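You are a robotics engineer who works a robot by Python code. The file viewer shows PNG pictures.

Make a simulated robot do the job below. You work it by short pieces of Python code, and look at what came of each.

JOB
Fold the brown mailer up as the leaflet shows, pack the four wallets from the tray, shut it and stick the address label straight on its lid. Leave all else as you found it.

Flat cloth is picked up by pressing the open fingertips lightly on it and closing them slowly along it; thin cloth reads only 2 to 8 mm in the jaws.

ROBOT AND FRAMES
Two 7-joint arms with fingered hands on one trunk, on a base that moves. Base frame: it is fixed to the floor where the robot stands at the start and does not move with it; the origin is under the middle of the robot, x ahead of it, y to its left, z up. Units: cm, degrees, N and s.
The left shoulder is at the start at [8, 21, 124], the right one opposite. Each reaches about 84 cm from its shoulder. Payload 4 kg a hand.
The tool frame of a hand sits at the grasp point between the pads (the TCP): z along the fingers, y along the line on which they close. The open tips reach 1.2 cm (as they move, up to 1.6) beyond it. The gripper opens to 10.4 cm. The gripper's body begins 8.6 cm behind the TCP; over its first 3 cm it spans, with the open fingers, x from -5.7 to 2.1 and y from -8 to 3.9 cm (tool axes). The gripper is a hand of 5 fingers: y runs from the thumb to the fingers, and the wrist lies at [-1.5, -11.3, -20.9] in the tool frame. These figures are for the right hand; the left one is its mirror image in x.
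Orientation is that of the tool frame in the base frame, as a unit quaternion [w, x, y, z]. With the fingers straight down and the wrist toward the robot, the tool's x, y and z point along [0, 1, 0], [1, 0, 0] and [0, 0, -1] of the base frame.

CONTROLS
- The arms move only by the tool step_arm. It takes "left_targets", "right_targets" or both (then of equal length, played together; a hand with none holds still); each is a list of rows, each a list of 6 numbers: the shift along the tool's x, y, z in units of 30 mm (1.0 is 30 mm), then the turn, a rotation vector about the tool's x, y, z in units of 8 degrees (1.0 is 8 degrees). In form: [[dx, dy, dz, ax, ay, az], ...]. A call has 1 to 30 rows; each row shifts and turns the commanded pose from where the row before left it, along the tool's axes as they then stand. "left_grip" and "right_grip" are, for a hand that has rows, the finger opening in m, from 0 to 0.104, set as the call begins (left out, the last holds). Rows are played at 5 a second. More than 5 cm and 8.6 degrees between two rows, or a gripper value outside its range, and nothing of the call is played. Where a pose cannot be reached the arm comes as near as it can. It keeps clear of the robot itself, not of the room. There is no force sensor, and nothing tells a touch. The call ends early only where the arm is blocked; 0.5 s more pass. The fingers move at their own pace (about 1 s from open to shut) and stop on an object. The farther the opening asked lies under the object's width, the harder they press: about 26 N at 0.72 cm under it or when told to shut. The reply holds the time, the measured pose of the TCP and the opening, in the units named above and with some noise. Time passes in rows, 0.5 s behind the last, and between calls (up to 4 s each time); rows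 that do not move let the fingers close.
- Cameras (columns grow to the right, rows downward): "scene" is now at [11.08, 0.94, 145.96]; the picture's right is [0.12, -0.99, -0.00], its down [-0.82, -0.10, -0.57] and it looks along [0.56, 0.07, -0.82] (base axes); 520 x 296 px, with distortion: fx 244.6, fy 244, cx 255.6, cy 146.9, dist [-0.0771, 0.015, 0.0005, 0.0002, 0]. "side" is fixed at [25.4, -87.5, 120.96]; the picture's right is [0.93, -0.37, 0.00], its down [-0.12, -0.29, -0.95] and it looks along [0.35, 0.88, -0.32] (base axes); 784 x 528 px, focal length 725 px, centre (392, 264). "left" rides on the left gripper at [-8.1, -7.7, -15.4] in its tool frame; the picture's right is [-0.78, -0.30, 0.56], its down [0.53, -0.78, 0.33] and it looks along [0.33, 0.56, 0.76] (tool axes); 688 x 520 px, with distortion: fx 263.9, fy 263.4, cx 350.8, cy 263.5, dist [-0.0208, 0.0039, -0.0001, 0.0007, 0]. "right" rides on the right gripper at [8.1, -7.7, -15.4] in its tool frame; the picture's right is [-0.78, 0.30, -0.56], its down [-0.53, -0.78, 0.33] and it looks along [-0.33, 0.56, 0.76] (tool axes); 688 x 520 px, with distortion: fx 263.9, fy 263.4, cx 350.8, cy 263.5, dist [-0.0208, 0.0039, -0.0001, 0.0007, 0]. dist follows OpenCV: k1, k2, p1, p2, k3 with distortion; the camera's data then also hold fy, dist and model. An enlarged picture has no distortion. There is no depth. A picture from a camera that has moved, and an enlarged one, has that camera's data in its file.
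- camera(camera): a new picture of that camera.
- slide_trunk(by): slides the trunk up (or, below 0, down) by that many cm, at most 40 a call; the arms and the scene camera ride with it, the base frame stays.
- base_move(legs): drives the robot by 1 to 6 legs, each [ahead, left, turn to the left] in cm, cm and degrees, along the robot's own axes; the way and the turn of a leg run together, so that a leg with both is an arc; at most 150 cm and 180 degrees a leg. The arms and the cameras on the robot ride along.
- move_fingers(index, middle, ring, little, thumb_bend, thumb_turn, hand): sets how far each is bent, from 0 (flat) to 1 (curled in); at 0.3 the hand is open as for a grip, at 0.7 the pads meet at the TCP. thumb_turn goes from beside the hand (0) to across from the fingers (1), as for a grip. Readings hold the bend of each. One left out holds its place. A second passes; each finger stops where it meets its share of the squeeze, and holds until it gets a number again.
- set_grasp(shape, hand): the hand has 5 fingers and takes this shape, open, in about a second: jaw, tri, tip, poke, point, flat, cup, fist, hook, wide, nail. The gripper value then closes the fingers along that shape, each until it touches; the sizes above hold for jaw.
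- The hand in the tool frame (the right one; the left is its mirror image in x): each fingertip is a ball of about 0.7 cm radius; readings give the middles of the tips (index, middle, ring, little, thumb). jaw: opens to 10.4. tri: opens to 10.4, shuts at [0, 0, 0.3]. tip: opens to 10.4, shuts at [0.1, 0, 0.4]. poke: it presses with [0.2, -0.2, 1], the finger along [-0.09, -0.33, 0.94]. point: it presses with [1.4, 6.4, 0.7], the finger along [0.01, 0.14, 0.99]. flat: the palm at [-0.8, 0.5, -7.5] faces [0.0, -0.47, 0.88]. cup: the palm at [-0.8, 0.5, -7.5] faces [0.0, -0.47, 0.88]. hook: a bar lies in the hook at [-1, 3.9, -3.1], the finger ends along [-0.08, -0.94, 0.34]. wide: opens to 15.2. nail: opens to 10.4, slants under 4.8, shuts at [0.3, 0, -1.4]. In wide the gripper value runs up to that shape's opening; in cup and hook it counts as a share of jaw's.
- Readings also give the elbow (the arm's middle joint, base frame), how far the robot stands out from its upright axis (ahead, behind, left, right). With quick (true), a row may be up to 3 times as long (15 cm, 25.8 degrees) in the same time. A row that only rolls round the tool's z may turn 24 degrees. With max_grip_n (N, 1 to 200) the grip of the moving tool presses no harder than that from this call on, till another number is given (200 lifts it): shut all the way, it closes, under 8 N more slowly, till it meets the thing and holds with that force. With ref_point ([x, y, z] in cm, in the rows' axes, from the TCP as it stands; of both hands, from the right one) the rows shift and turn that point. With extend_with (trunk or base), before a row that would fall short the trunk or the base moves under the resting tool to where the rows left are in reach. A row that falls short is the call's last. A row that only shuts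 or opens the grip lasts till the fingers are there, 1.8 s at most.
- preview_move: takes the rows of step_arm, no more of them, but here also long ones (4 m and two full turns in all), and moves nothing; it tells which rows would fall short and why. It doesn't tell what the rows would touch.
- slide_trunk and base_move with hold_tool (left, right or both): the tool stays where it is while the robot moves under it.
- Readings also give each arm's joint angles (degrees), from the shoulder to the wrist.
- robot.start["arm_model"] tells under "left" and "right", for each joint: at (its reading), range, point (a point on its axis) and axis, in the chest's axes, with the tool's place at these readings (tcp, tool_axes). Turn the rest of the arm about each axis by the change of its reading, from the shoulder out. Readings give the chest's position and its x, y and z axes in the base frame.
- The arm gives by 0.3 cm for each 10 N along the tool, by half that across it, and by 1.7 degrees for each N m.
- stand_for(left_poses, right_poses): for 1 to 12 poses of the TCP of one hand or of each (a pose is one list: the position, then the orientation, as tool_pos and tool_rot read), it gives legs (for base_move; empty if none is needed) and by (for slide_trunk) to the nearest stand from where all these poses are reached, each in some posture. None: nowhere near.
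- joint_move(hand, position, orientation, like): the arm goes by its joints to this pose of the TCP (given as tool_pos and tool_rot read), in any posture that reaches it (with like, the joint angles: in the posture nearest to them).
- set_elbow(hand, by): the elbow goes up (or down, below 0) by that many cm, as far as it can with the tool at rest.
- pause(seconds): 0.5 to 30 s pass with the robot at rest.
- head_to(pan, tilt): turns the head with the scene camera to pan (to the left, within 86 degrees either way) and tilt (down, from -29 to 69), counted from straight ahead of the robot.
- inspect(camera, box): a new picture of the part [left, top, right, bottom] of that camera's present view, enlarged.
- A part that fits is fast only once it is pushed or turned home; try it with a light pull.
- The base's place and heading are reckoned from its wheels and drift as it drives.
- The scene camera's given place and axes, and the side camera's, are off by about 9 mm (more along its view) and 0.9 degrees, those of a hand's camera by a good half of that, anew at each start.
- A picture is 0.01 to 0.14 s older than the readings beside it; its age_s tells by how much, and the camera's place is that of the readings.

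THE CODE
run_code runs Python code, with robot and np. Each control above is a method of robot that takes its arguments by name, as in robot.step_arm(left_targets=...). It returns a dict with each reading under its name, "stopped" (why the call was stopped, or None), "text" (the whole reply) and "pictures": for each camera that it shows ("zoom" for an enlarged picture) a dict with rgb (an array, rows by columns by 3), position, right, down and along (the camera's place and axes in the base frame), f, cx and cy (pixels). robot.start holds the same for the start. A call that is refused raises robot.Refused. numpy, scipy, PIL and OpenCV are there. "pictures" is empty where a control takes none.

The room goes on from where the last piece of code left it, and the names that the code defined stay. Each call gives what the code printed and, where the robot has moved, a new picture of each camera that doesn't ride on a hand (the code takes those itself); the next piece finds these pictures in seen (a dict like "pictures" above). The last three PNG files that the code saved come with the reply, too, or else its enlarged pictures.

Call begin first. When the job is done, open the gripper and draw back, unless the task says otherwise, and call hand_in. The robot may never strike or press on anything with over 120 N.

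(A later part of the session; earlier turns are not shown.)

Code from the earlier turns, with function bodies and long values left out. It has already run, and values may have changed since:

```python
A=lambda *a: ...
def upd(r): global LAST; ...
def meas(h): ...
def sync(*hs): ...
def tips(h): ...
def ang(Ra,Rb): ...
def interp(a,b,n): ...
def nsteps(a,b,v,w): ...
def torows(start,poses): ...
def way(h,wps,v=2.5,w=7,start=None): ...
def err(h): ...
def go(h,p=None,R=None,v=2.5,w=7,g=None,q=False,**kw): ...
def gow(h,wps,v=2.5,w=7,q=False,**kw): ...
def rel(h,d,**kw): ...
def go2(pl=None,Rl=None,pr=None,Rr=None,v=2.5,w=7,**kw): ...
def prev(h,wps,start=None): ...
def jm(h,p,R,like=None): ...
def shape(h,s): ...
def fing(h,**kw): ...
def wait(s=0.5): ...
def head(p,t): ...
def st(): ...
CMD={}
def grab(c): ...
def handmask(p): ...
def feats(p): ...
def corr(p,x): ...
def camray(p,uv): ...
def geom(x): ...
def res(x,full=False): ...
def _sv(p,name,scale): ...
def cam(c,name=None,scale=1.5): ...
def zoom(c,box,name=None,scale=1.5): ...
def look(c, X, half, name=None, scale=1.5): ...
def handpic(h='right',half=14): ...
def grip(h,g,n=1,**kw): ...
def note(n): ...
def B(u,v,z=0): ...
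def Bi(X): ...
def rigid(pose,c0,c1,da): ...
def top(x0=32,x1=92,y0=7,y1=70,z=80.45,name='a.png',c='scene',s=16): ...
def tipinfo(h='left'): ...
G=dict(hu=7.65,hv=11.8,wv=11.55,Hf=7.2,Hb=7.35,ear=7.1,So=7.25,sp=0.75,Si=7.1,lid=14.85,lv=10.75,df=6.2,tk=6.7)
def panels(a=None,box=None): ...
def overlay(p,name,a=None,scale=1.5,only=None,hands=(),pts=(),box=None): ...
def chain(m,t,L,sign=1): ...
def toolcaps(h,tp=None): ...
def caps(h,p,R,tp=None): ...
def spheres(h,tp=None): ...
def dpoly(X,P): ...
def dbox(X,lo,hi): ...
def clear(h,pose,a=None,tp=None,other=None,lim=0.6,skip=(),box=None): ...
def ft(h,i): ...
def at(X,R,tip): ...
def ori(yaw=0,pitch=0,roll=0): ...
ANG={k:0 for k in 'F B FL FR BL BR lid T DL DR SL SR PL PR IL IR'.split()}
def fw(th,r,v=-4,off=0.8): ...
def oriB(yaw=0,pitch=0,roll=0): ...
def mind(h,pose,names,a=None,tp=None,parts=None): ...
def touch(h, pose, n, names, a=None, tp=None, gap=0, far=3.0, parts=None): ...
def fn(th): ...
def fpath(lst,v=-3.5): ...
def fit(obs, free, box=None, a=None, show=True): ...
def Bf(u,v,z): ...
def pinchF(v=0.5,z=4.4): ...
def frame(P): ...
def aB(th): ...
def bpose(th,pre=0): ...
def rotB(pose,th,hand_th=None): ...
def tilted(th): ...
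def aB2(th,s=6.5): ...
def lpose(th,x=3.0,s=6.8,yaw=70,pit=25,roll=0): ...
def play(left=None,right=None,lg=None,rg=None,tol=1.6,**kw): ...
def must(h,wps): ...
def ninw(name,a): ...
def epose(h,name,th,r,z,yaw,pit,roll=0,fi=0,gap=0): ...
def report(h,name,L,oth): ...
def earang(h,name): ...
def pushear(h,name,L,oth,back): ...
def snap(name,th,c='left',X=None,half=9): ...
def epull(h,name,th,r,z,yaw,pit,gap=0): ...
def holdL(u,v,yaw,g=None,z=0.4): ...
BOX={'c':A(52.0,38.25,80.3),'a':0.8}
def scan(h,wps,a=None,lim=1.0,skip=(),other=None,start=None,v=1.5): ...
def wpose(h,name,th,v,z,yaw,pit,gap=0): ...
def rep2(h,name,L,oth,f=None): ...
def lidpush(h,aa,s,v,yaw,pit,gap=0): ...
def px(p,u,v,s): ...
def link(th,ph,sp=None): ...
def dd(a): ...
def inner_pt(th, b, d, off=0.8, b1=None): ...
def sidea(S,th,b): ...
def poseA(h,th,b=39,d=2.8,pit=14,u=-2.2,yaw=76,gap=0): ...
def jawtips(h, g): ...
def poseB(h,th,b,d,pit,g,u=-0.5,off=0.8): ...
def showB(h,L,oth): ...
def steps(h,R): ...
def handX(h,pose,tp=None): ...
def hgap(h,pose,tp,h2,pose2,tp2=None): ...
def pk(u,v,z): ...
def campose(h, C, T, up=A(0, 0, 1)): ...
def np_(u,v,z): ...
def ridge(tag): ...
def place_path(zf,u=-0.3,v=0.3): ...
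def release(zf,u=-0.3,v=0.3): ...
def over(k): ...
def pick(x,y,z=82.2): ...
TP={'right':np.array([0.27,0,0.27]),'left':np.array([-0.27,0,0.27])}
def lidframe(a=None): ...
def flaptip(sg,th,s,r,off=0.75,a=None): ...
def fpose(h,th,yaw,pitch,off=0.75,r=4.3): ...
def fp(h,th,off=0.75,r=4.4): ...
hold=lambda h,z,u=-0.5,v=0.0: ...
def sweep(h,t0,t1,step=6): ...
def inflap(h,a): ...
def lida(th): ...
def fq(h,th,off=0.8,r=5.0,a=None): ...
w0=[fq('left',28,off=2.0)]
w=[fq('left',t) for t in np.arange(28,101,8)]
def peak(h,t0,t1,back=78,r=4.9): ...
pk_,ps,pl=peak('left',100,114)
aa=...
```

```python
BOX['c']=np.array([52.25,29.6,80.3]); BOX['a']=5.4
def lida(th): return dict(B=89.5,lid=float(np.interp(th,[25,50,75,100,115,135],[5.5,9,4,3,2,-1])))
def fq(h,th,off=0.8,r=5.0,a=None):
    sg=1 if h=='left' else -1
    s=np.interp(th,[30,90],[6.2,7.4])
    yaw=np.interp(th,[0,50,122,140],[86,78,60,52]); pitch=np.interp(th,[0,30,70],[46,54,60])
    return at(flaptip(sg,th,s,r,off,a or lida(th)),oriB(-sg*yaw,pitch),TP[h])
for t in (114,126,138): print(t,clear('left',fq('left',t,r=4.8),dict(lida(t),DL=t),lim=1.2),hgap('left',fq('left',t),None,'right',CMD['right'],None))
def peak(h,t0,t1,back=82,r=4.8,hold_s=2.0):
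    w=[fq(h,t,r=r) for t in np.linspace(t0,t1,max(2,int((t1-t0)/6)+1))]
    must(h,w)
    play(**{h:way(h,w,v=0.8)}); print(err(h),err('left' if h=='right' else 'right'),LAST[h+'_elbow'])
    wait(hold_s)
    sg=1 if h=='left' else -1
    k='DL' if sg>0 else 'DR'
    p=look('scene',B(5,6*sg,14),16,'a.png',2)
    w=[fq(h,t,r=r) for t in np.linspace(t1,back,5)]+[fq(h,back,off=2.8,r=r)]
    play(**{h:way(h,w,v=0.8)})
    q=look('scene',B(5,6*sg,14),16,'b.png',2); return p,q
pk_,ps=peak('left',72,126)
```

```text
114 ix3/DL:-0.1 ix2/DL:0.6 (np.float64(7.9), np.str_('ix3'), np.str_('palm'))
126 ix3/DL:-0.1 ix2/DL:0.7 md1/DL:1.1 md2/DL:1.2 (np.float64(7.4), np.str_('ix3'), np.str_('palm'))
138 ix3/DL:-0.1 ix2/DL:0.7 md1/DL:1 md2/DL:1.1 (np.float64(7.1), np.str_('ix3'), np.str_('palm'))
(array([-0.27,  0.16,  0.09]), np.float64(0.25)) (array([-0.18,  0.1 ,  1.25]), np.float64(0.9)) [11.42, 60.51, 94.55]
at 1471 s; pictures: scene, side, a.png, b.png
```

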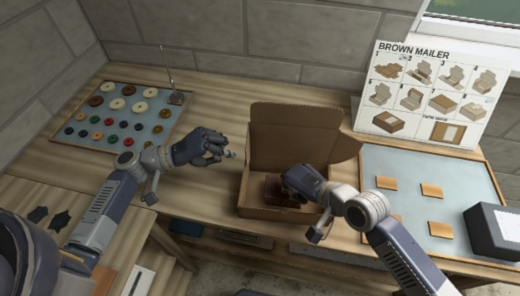

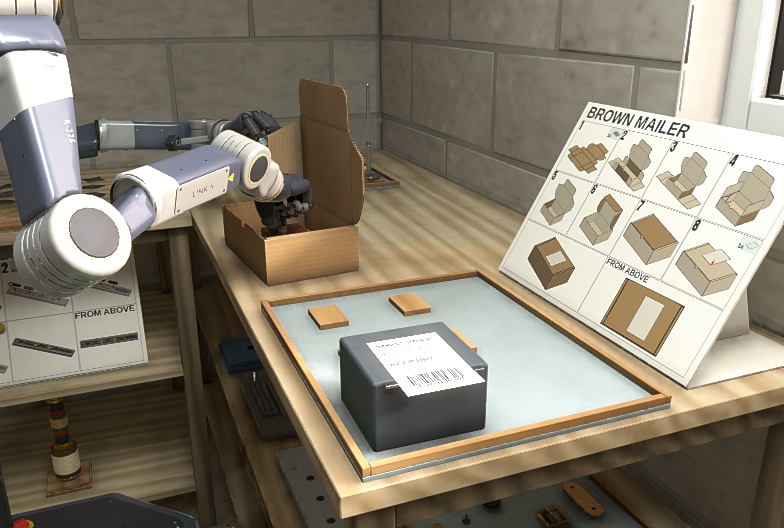

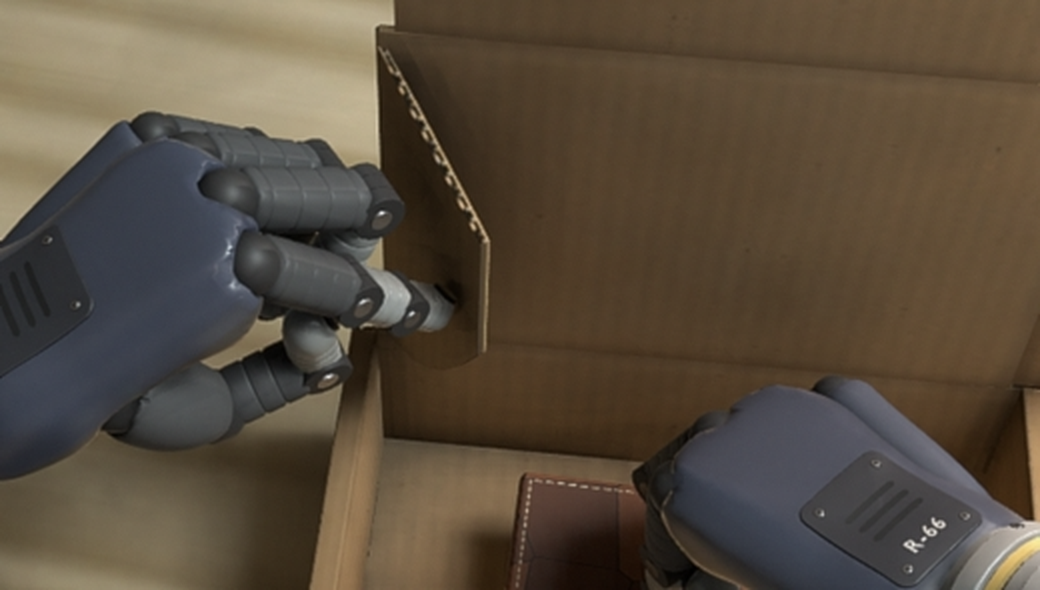

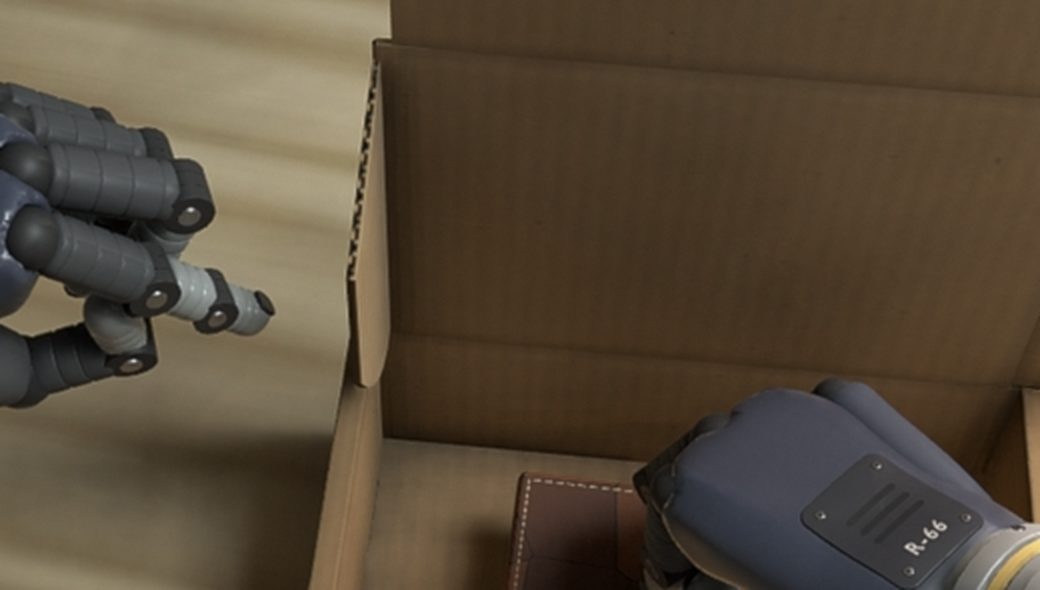

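```python
bx,aa=fit([(pk_,'DL',5,485,239,2),(pk_,'DL',4,483,350,2),(pk_,'lid',2,379,28,2),(pk_,'lid',3,386,331,2),(pk_,'lid',0,1014,387,2)],['x','y','a','lid','DL'],a=dict(B=89.7,DL=124,lid=0))
bx,aa=fit([(ps,'DL',5,351,280,2),(ps,'DL',4,358,385,2),(ps,'lid',2,376,42,2),(ps,'lid',3,386,331,2),(ps,'lid',0,1014,387,2)],['x','y','a','lid','DL'],a=dict(B=89.7,DL=90,lid=2))
print(LAST['left_elbow'])
```

```text
fit {'c': array([52.36, 29.38, 80.3 ]), 'a': np.float64(5.989907308228187)} {'lid': np.float64(-0.9), 'DL': np.float64(125.9)} res [0.04 0.04 0.04 0.05 0.06]
fit {'c': array([52.35, 29.33, 80.3 ]), 'a': np.float64(6.0256331215687995)} {'lid': np.float64(1.4), 'DL': np.float64(89.9)} res [0.04 0.06 0.1  0.05 0.08]
[14.77, 65.75, 96.32]
at 1471 s; pictures: none, as the robot has not moved
```

```python
BOX['c']=np.array([52.28,29.55,80.3]); BOX['a']=5.7; ANG.update(DL=90,lid=1.5,B=89.5,DR=7)
def lidaR(th): return dict(B=89.5,lid=float(np.interp(th,[7,28,50,75,100,115,135],[1.5,11,13,8,4,2,-1])))
def fr(th,off=0.8,r=5.0,a=None):
    s=np.interp(th,[20,90],[5.8,7.4])
    yaw=np.interp(th,[0,50,122,140],[80,76,60,52]); pitch=np.interp(th,[0,30,70],[48,54,60])
    return at(flaptip(-1,th,s,r,off,a or lidaR(th)),oriB(yaw,pitch),TP['right'])
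for t in (7,15,28,50,75,100,126): print(t,Bi(fr(t)[0]).round(1),clear('right',fr(t),dict(lidaR(t),DR=t),lim=0.8))
S0=fr(7,off=3.2); S1=(S0[0]+[0,-6,2],S0[1]); S2=(S0[0]+[-12,-9,8],oriB(70,35))
wr=[hold('right',6.5),hold('right',11),(B(-5,-8,15),oriB(55,25)),S2,S1,S0]
scan('right',wr,None,1.0); print(prev('right',wr+[fr(t) for t in (7,28,50,75,100,126)]))
P=CMD['left']
wl=[(P[0]+[-6,2,2],P[1]),(B(-6,10,17),oriB(-50,30)),hold('left',12),hold('left',5.5)]
scan('left',wl,None,1.5); print(prev('left',wl))
```

```text
7 [  8.  -16.1  13.4] ix1/DR:-0.5 ix2/DR:-0.5 ix3/DR:-0.1
15 [  7.  -16.   13.3] ix1/DR:-0.1 ix2/DR:-0.1 ix3/DR:0
28 [  5.2 -15.8  13.2] ix3/DR:0.1 ix2/DR:0.2 ix1/DR:0.7
50 [  3.3 -14.9  13.2] ix3/DR:0 ix2/DR:0.4
75 [  2.4 -13.1  14. ] ix3/DR:-0 ix2/DR:0.5
100 [  2.4 -11.   14.6] ix3/DR:-0.1 ix2/DR:0.6
126 [ 3.3 -8.8 15. ] ix3/DR:-0.1 ix2/DR:0.7
every row is in reach
right fingertips at the last pose, as now bent (base frame): [[56.3, 21.6, 95.4], [55.3, 17.0, 97.3], [56.4, 15.5, 97.5], [57.2, 14.4, 97.7], [54.2, 18.2, 97.1]]
every row is in reach
left fingertips at the last pose, as now bent (base frame): [[51.7, 29.6, 85.9], [51.1, 31.9, 90.5], [51.8, 33.4, 91.1], [52.4, 34.7, 91.7], [50.2, 30.6, 89.9]]
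at 1471 s; pictures: scene, side
```

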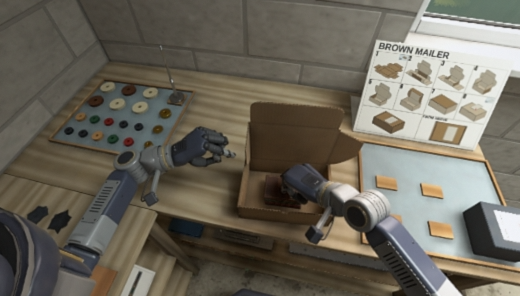

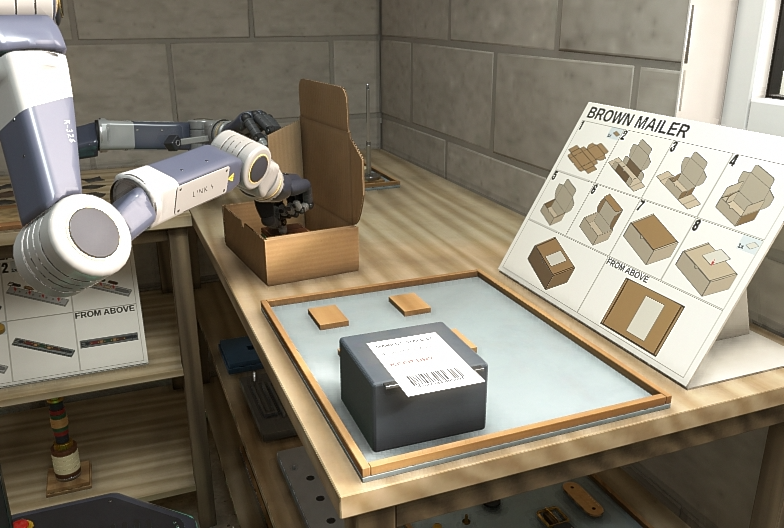

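```python
print(clear('left',hold('left',4.5),dict(lid=16),lim=2.5))
gow('right',wr[:2],v=1.0); gow('right',wr[2:],v=2.0); print(LAST['right_elbow'])
gow('left',wl,v=2.0); print(LAST['left_elbow'],LAST['left_fingertips'][0])
for z in (4.6,4.0,3.4):
    play(left=way('left',[hold('left',z,u=-0.2)],v=0.3)); print(z,err('left'),Bi(tips('left')[0]).round(2))
pr=cam('right'); overlay(pr,'a.png',scale=1.5,only=['lid','DR','DL','T','SR'])
```

```text
wrist/DL:0.8 palm/DL:1.1 th1/F:1.8 palm/lid:1.9 lt1/lid:2.2 th2/F:2.3
right at [51.86 29.21 91.64] err [-0.09 -0.06  0.09] 0.44
right at [64.21 14.41 93.88] err [-0.05  0.1   0.13] 0.32
[33.8, -8.36, 104.58]
left at [51.83 29.78 86.19] err [-0.07  0.02  0.14] 0.21
[43.49, 63.82, 123.77] [-0.29, 0.08, 0.29]
4.6 (array([-0.07,  0.17,  0.18]), np.float64(0.21)) [-0.22  0.1   4.78]
4.0 (array([-0.13,  0.03,  0.59]), np.float64(0.35)) [-0.2   0.09  4.57]
3.4 (array([-0.12,  0.  ,  1.19]), np.float64(0.67)) [-0.17 -0.08  4.57]
at 1487 s; pictures: scene, side, a.png
```

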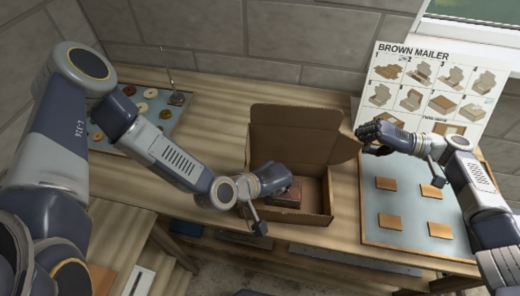

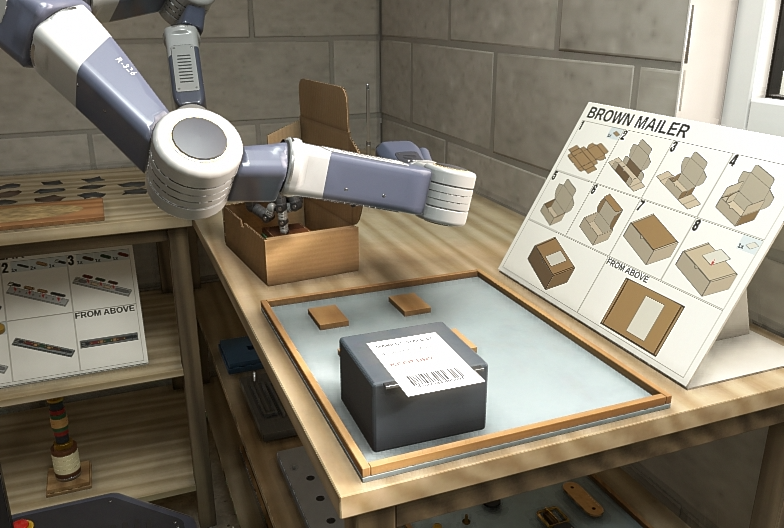

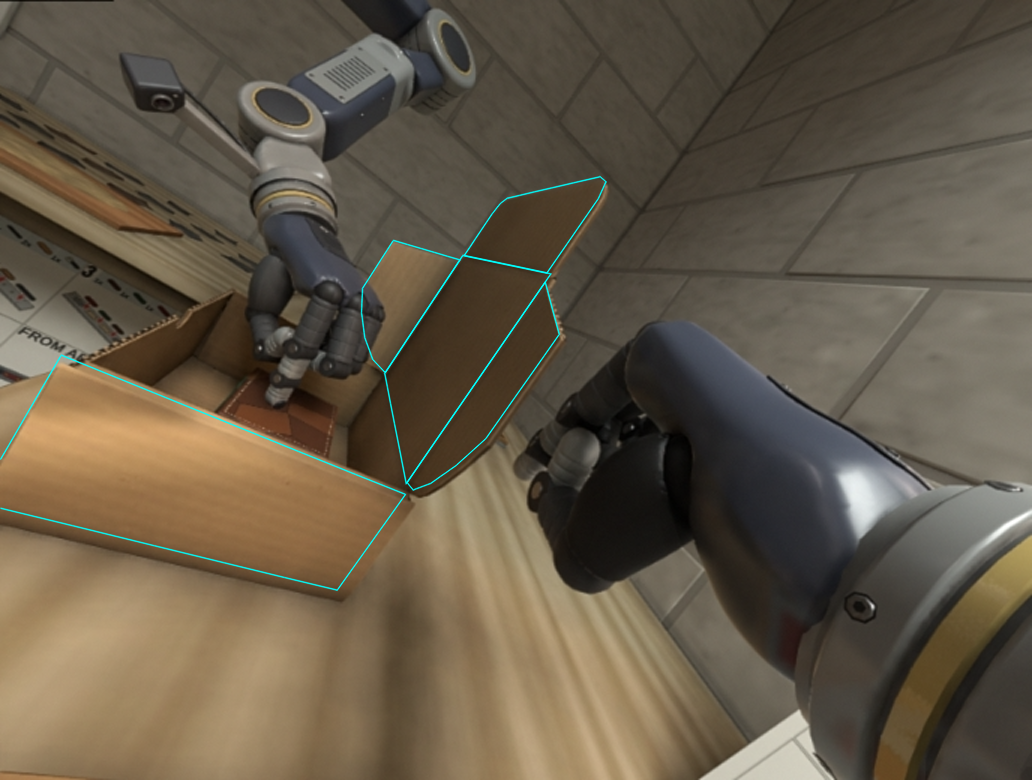

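```python
w=[fr(7,off=1.6)]+[fr(t) for t in (7,14,21,28,36,44,52,60)]
play(right=way('right',w,v=1.0)); print(err('right'),err('left'))
pr=cam('right'); overlay(pr,'a.png',dict(lidaR(60),DR=60),scale=1.5,only=['lid','DR','DL','T','SR'])
ps=look('scene',B(5,-6,14),16); overlay(ps,'b.png',dict(lidaR(60),DR=60),scale=2,only=['lid','DR','T','SR','F'])
```

```text
(array([-0.23, -0.03,  0.01]), np.float64(0.24)) (array([-0.1 , -0.02,  1.16]), np.float64(0.67))
at 1490 s; pictures: scene, side, a.png, b.png
```

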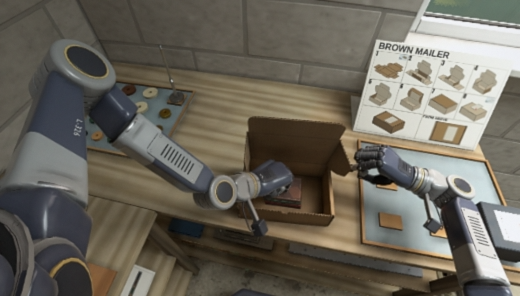

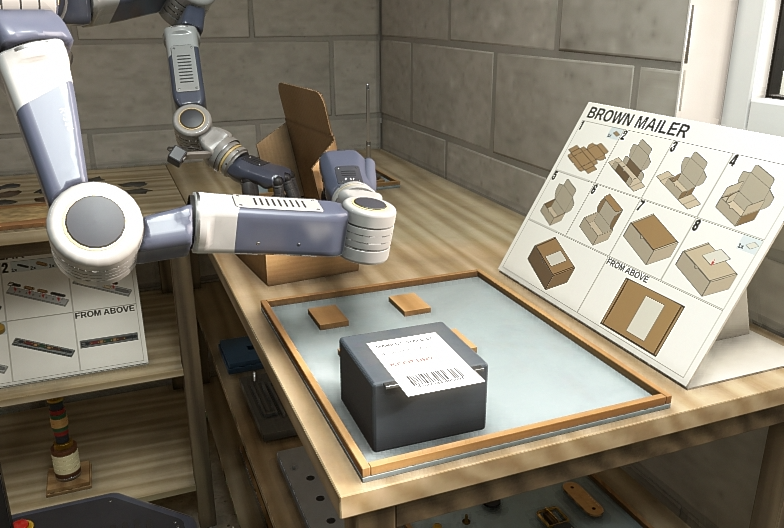

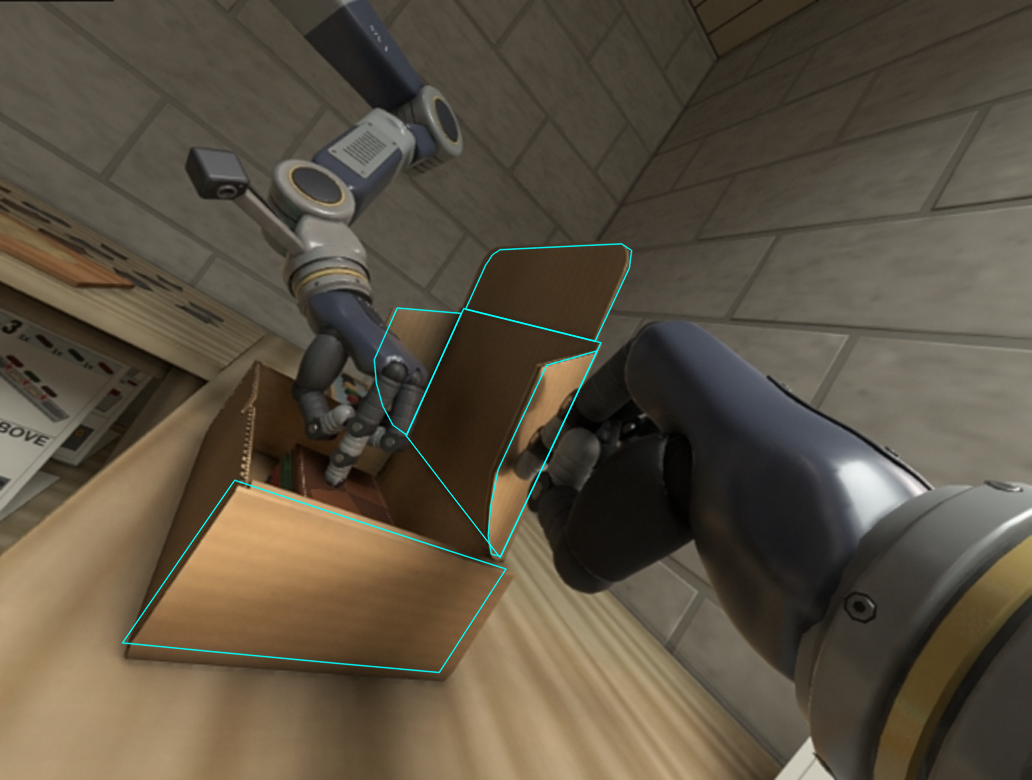

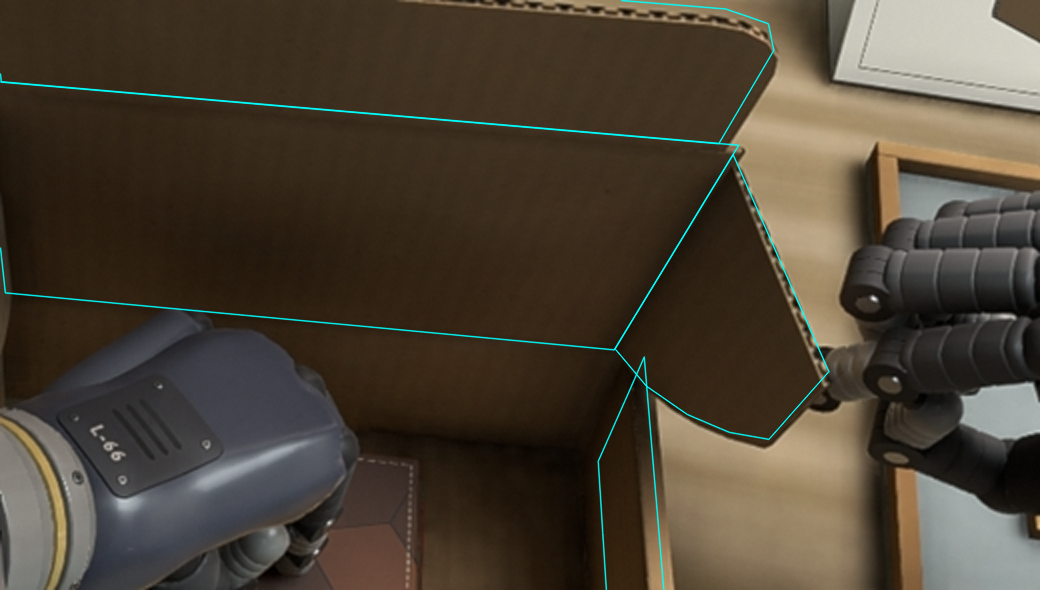

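```python
def peakR(t0,t1,back=82,r=4.85,hold_s=2.0):
    h='right'
    w=[fr(t,r=r) for t in np.linspace(t0,t1,max(2,int((t1-t0)/6)+1))]
    must(h,w)
    play(right=way(h,w,v=0.8)); print(err(h),err('left'),LAST[h+'_elbow'])
    wait(hold_s)
    p=look('scene',B(5,-6,14),16,'a.png',2)
    w=[fr(t,r=r) for t in np.linspace(t1,back,5)]+[fr(back,off=2.8,r=r)]
    play(right=way(h,w,v=0.8))
    q=look('scene',B(5,-6,14),16,'b.png',2); return p,q
print(hgap('right',fr(126),None,'left',CMD['left'],None))
pk_,ps=peakR(62,124)
```

```text
(np.float64(7.7), np.str_('ix3'), np.str_('palm'))
(array([-0.19,  0.12,  0.2 ]), np.float64(0.2)) (array([-0.03,  0.12,  1.13]), np.float64(0.67)) [17.41, -2.52, 94.03]
at 1498 s; pictures: scene, side, a.png, b.png
```

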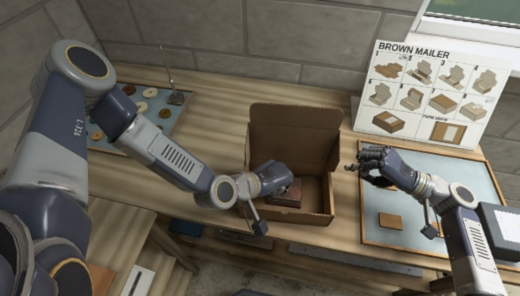

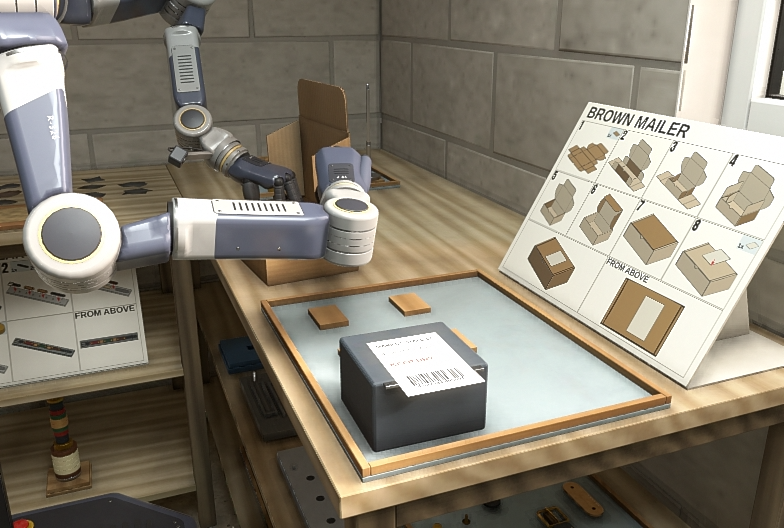

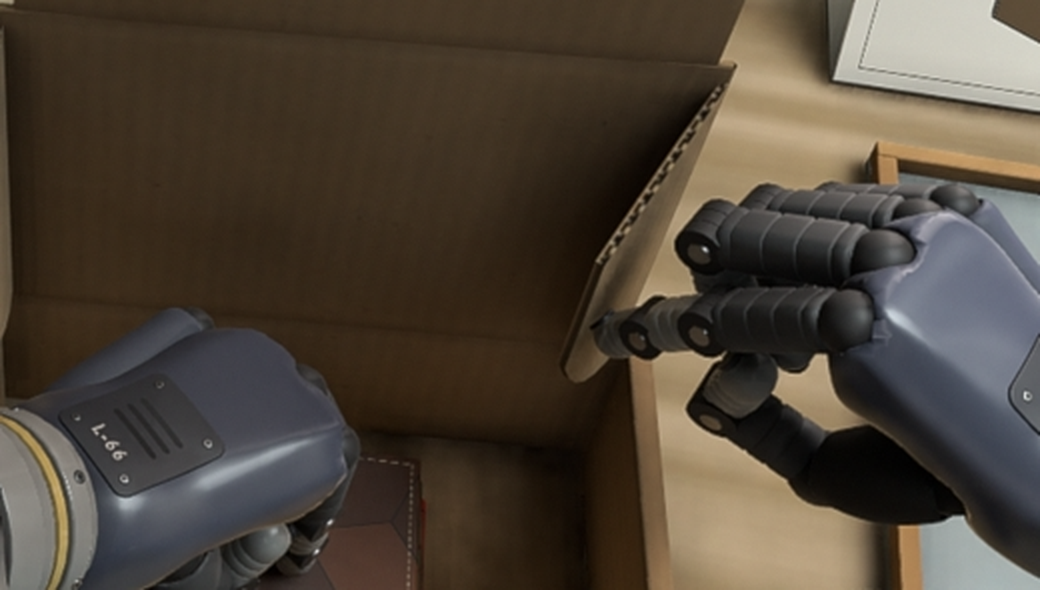

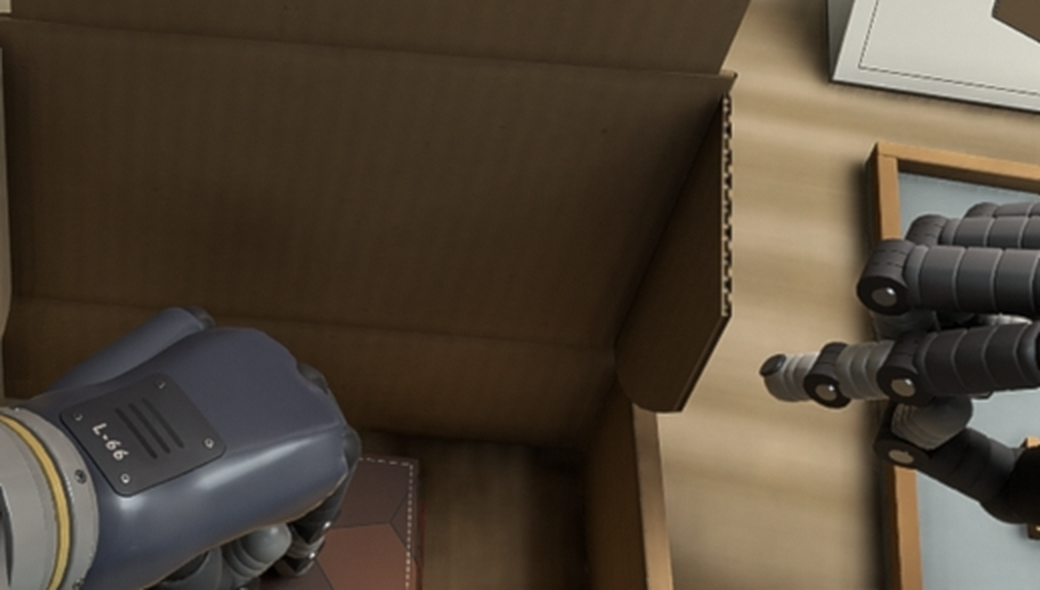

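```python
bx,aa=fit([(pk_,'DR',5,598,261,2),(pk_,'DR',4,561,369,2),(pk_,'lid',1,733,66,2),(pk_,'lid',3,13,295,2),(pk_,'lid',0,615,347,2)],['x','y','a','lid','DR'],a=dict(B=89.7,DR=124,lid=0))
bx,aa=fit([(ps,'DR',5,726,316,2),(ps,'DR',4,680,410,2),(ps,'lid',1,734,76,2),(ps,'lid',3,13,295,2),(ps,'lid',0,615,347,2)],['x','y','a','lid','DR'],a=dict(B=89.7,DR=85,lid=2))
```

```text
fit {'c': array([52.33, 29.4 , 80.3 ]), 'a': np.float64(6.0420097424041)} {'lid': np.float64(0.7), 'DR': np.float64(124.2)} res [0.08 0.14 0.1  0.19 0.07]
fit {'c': array([52.39, 29.34, 80.3 ]), 'a': np.float64(6.198284696103936)} {'lid': np.float64(2.2), 'DR': np.float64(90.2)} res [0.09 0.06 0.1  0.17 0.08]
at 1498 s; pictures: none, as the robot has not moved
```

```python
BOX['c']=np.array([52.3,29.5,80.3]); BOX['a']=5.9; ANG.update(DL=90,DR=90,lid=2.2,B=89.5)
wl=[hold('left',6.5),hold('left',12),(B(-8,12,18),oriB(-50,25)),(B(-3,24,19),oriB(-70,40))]
scan('left',wl,None,1.0); must('left',wl)
gow('left',wl[:2],v=1.0); gow('left',wl[2:],v=2.0)
P=CMD['right']
wr=[(P[0]+[-4,-4,4],P[1]),(B(-4,-20,27),oriB(35,40))]
scan('right',wr,None,1.0); must('right',wr); gow('right',wr)
shape('right','tri'); grip('right',4.0,5)
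print(np.array(LAST['right_fingertips']).round(2).tolist())
ps=look('scene',B(3,0,14),19,'a.png',2.5)
```

```text
Traceback (most recent call last):
  File "code222", line 3, in <module>
    scan('left',wl,None,1.0); must('left',wl)
                              ~~~~^^^^^^^^^^^
  File "code68", line 20, in must
    if 'every row' not in t: raise RuntimeError(t[:400])
                             ^^^^^^^^^^^^^^^^^^^^^^^^^^^
RuntimeError: left hand would fall short: row 3 (row 3: the arm would meet the robot's body; short by 9.4 cm and 3.0 degrees; another posture of the arm reaches the last pose; with extend_with the robot looks for a place from which the rows are in reach)
at 1498 s; pictures: scene, side
```

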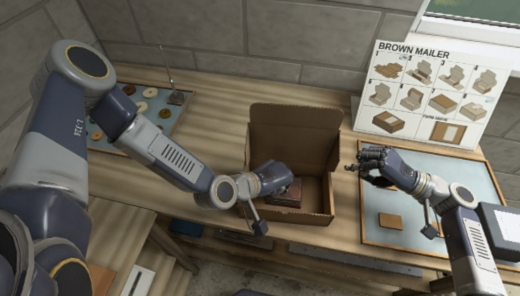

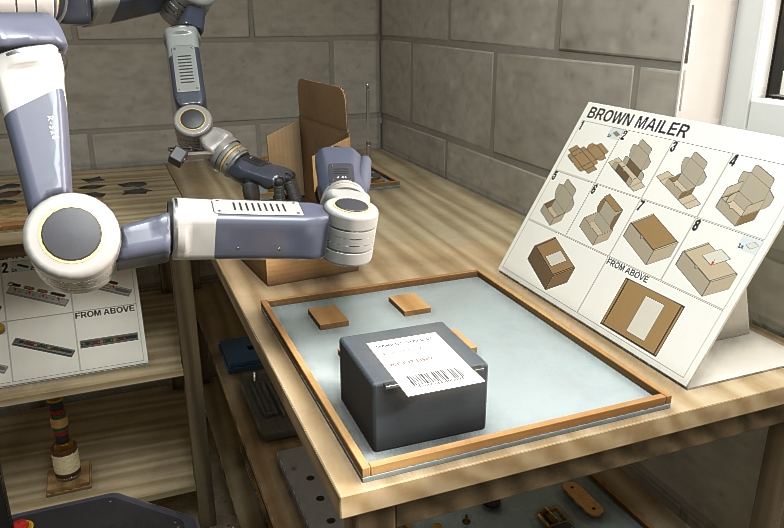

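```python
wl=[hold('left',6.5),hold('left',11),(B(-4.5,6,13),oriB(-72,20)),(B(-4.5,16,13),oriB(-82,25)),(B(-1,26,17),oriB(-82,40))]
scan('left',wl,None,1.0); print(prev('left',wl))
P=CMD['right']
wr=[(P[0]+[-2,-4,4],P[1]),(B(0,-21,27),oriB(45,40))]
scan('right',wr,None,1.0); print(prev('right',wr))
```

```text
near ([-4.5, 8.9, 13.0], 'lt1/DL:0.6 lt2/DL:0.9')
  near ([-4.5, 10.3, 13.0], 'lt1/DL:0.6 lt2/DL:0.7')
every row is in reach
left fingertips at the last pose, as now bent (base frame): [[48.4, 55.1, 97.3], [48.6, 58.8, 100.8], [50.0, 59.9, 101.3], [51.1, 60.8, 101.7], [47.2, 58.0, 100.4]]
every row is in reach
right fingertips at the last pose, as now bent (base frame): [[54.2, 9.1, 107.2], [53.0, 5.6, 110.8], [53.7, 4.0, 111.2], [54.3, 2.8, 111.6], [52.1, 6.9, 110.4]]
at 1498 s; pictures: scene, side
```

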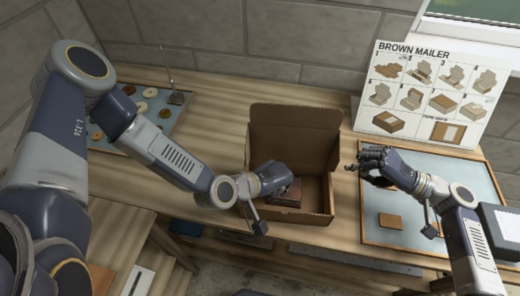

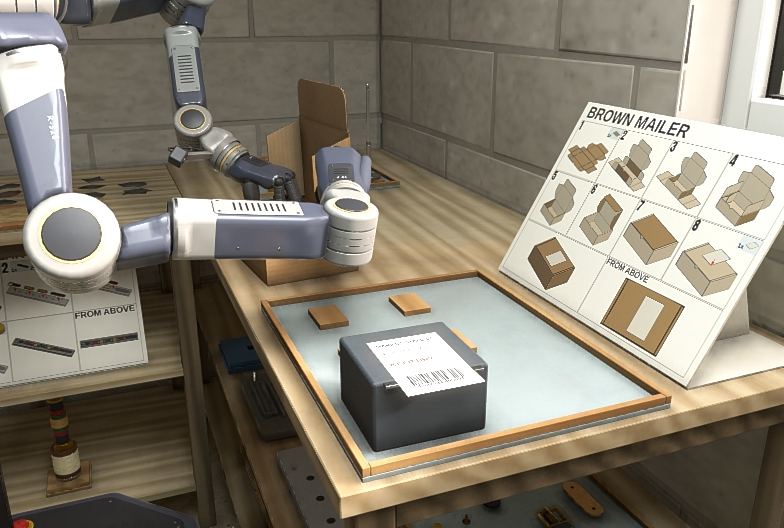

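```python
wl=[hold('left',6.5),hold('left',11),(B(-5.6,5,13),oriB(-72,20)),(B(-5.6,16,13),oriB(-82,25)),(B(-1,26,17),oriB(-82,40))]
scan('left',wl,None,1.0); must('left',wl)
gow('left',wl[:2],v=1.0); gow('left',wl[2:],v=2.0)
gow('right',wr)
shape('right','tri'); grip('right',4.0,5)
print(np.array(LAST['right_fingertips']).round(2).tolist(),LAST['left_elbow'])
ps=look('scene',B(3,0,14),19,'a.png',2.5)
```

```text
left at [51.82 29.88 91.7 ] err [-0.1   0.17  0.15] 0.41
left at [48.55 55.32 97.42] err [-0.08  0.06  0.12] 0.56
right at [ 54.3    8.9  107.42] err [-0.16  0.29  0.12] 0.18
[[0.91, 2.71, 0.42], [-0.86, 2.66, 0.37], [-2.5, -0.65, -5.51], [-3.62, -0.75, -6.14], [0.0, -2.63, 0.27]] [14.36, 77.71, 109.67]
at 1510 s; pictures: scene, side, a.png
```

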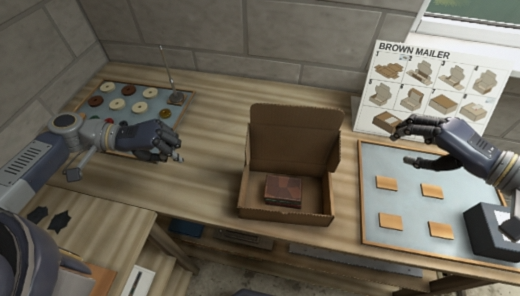

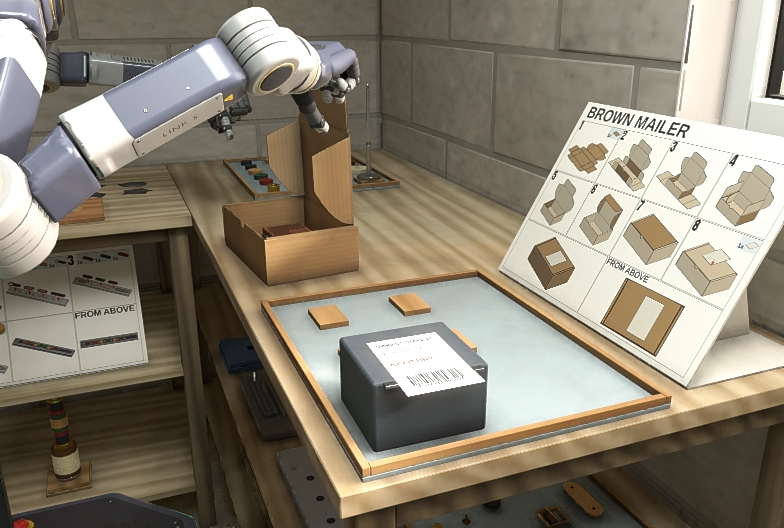

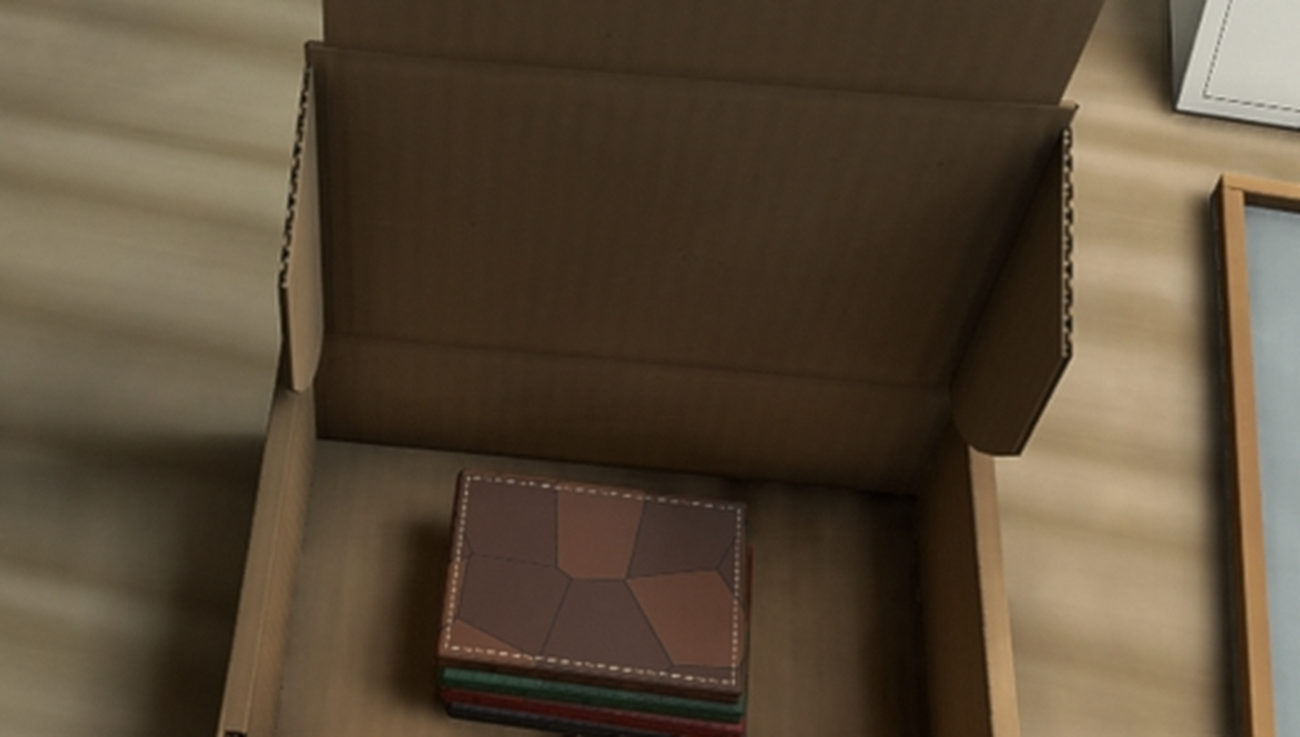

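```python
bx,aa=fit([(ps,'DR',5,1068,358,2.5),(ps,'DR',4,1019,453,2.5),(ps,'lid',1,1075,105,2.5),(ps,'lid',2,308,44,2.5),(ps,'DL',5,284,287,2.5),(ps,'DL',4,294,389,2.5),(ps,'lid',3,324,336,2.5),(ps,'lid',0,950,389,2.5)],['x','y','z','a','lid','DR','DL'])
def tpose(th,lead,r=4.9,lidang=3.0,v=0.0,back=0.0):
    a=dict(lid=lidang); o,es,ev,n=lidframe(a); t=np.radians(th)
    d=es*np.cos(t)+n*np.sin(t)
    phi=ANG['B']+lidang-90
    return at(o+G['lid']*es+r*d+v*ev+back*d,oriB(0,phi+th+lead),np.array([0,0,0.3]))
leadf=lambda th: float(np.interp(th,[0,30,100],[16,12,-12]))
arc=[tpose(t,leadf(t)) for t in np.arange(0,103,10)]
pre=[(B(3,-8,34),oriB(15,25)),tpose(0,16,back=4.5),tpose(0,16)]
scan('right',pre[:2],None,1.0)
for t in (0,30,60,90,102): print(t,Bi(tpose(t,leadf(t))[0]).round(1),clear('right',tpose(t,leadf(t)),dict(T=t,lid=3),lim=1.5))
print(prev('right',pre+arc))
```

```text
fit {'c': array([52.41, 29.35, 80.12]), 'a': np.float64(6.11789716274701)} {'lid': np.float64(1.9), 'DR': np.float64(89.4), 'DL': np.float64(90.3)} res [0.15 0.05 0.1  0.13 0.07 0.05 0.13 0.06]
0 [ 6.8  0.  27.4] rg2/T:1.5
30 [ 4.2 -0.  26.6] rg2/T:1.4
60 [ 2.4 -0.  24.7] rg2/T:1.4
90 [ 1.9 -0.  22.1] rg2/T:1.5
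102 [ 2. -0. 21.] 
every row is in reach
right fingertips at the last pose, as now bent (base frame): [[54.4, 30.8, 104.3], [54.6, 29.0, 104.3], [48.9, 26.8, 100.9], [48.5, 25.5, 100.8], [54.5, 29.9, 98.9]]
at 1510 s; pictures: scene, side
```

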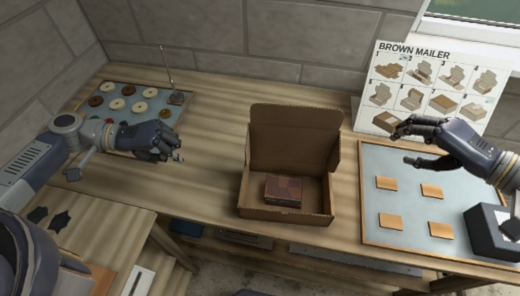

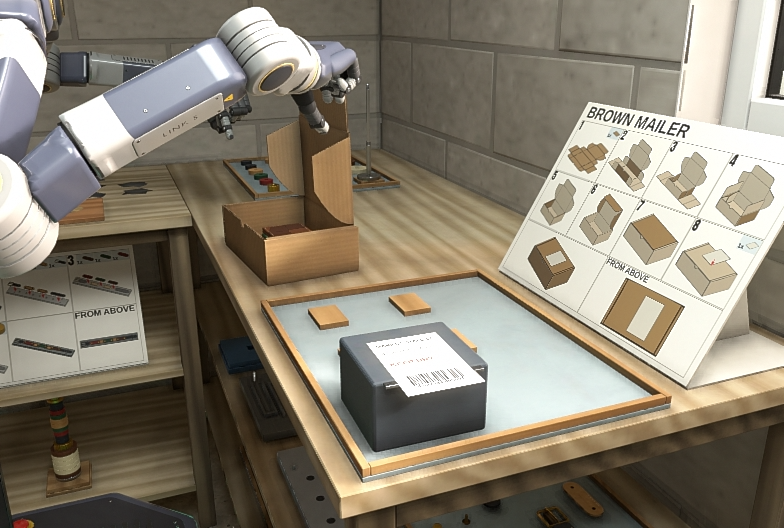

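```python
gow('right',pre[:2],v=2.0); gow('right',pre[2:],v=1.0); print(LAST['right_elbow'])
a=look('side',B(5,0,24),14); overlay(a,'a.png',scale=1.5,only=['lid','T'])
pl=cam('left'); overlay(pl,'b.png',scale=1.5,only=['lid','T','DL','SL'])
```

```text
right at [ 58.6   30.5  112.36] err [-0.23  0.33  0.12] 0.2
right at [ 58.85  30.36 107.84] err [-0.17  0.17  0.09] 0.09
[44.0, -2.54, 117.64]
at 1515 s; pictures: scene, side, a.png, b.png
```

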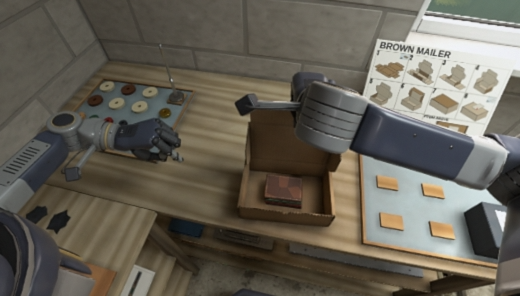

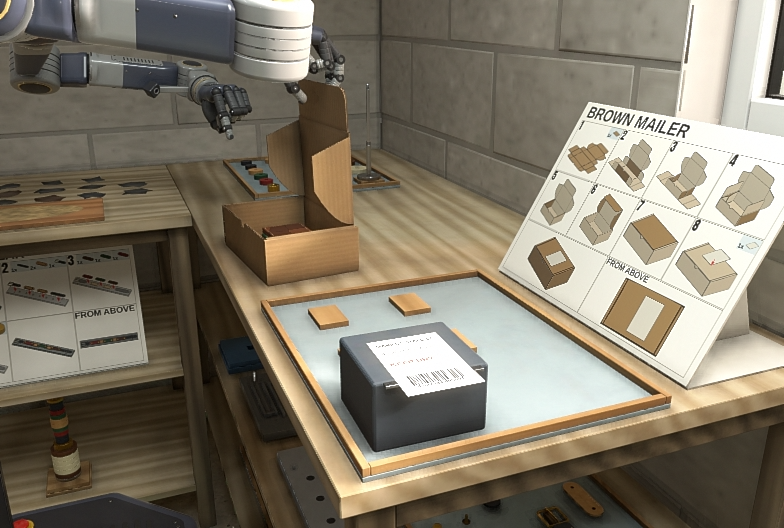

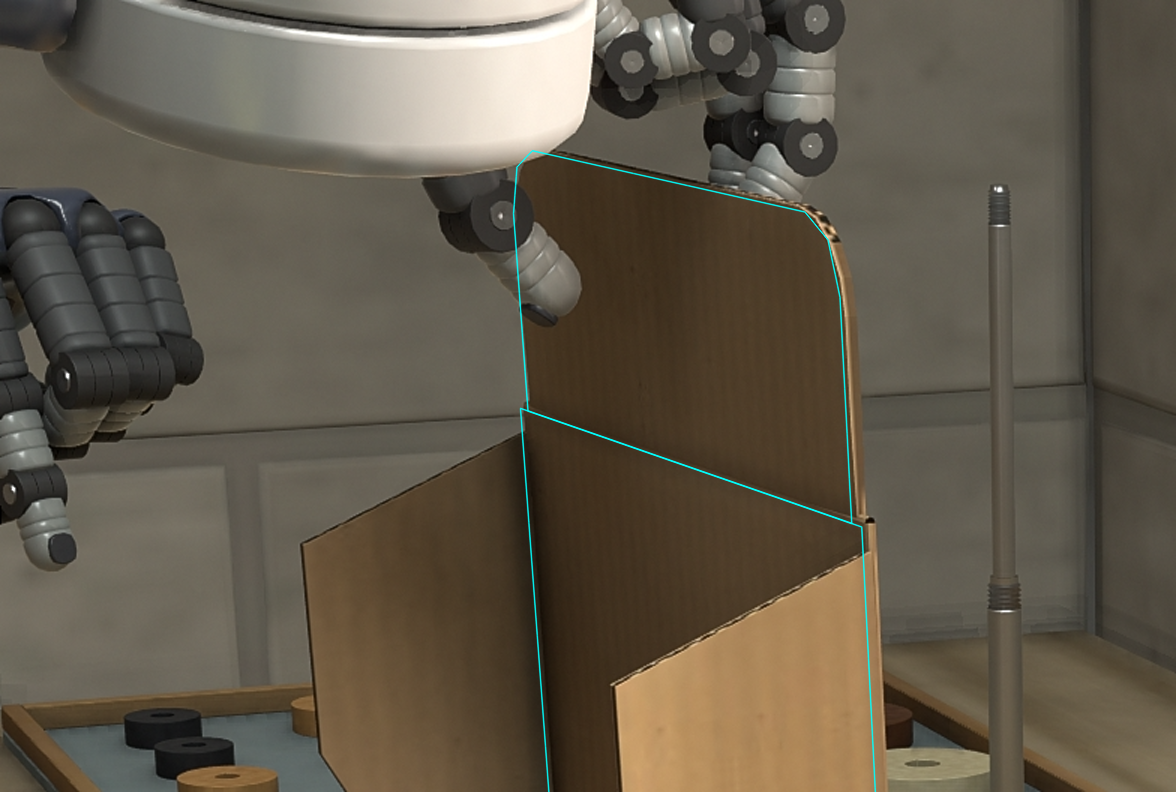

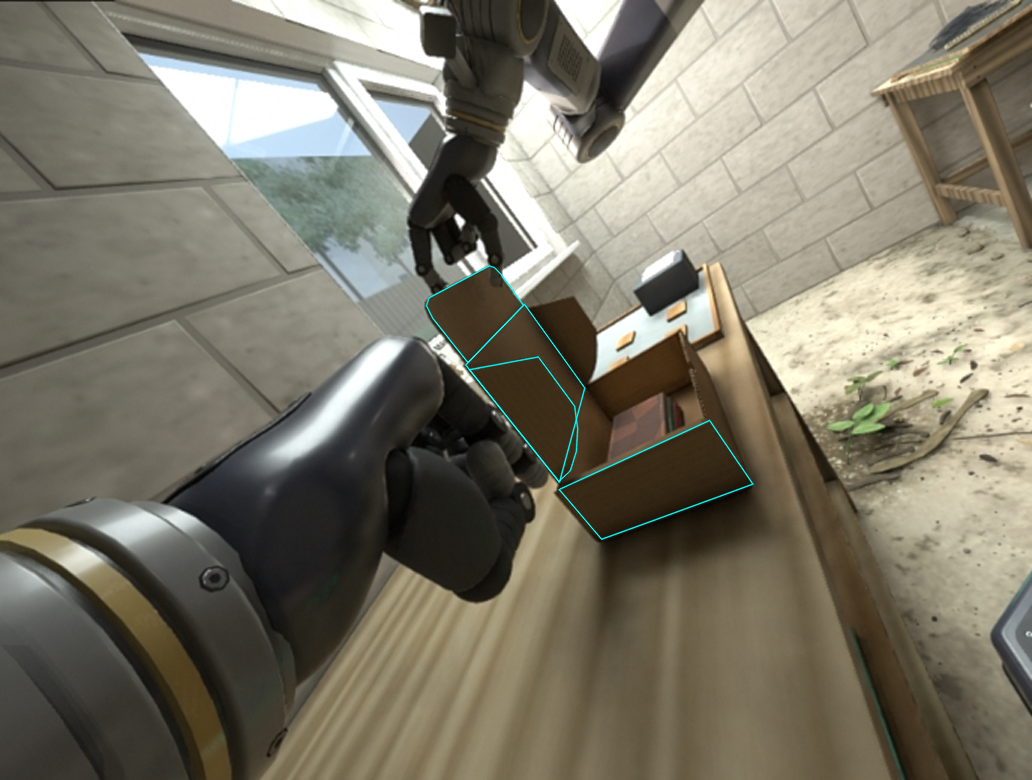

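```python
grip('right',0.0,6)
print(LAST['right_grip_width'],np.array(LAST['right_fingertips']).round(2).tolist(),err('right'))
def sv(tag,a=None):
    p=look('side',B(2,0,18),19); overlay(p,tag,a,scale=1.3,only=['lid','T','SR']); return p
sv('a.png')
play(right=way('right',[tpose(t,leadf(t)) for t in (0,10,20,30)],v=0.5)); print(err('right'))
sv('b.png',dict(T=30,lid=3))
```

```text
0.0 [[1.08, 0.2, 0.34], [-0.77, 0.39, 0.27], [-2.45, -0.69, -6.31], [-3.63, -0.72, -6.92], [-0.06, -0.88, 0.24]] (array([-0.22,  0.08,  0.05]), np.float64(0.19))
(array([-0.25,  0.04,  0.38]), np.float64(0.32))
at 1520 s; pictures: scene, side, a.png, b.png
```

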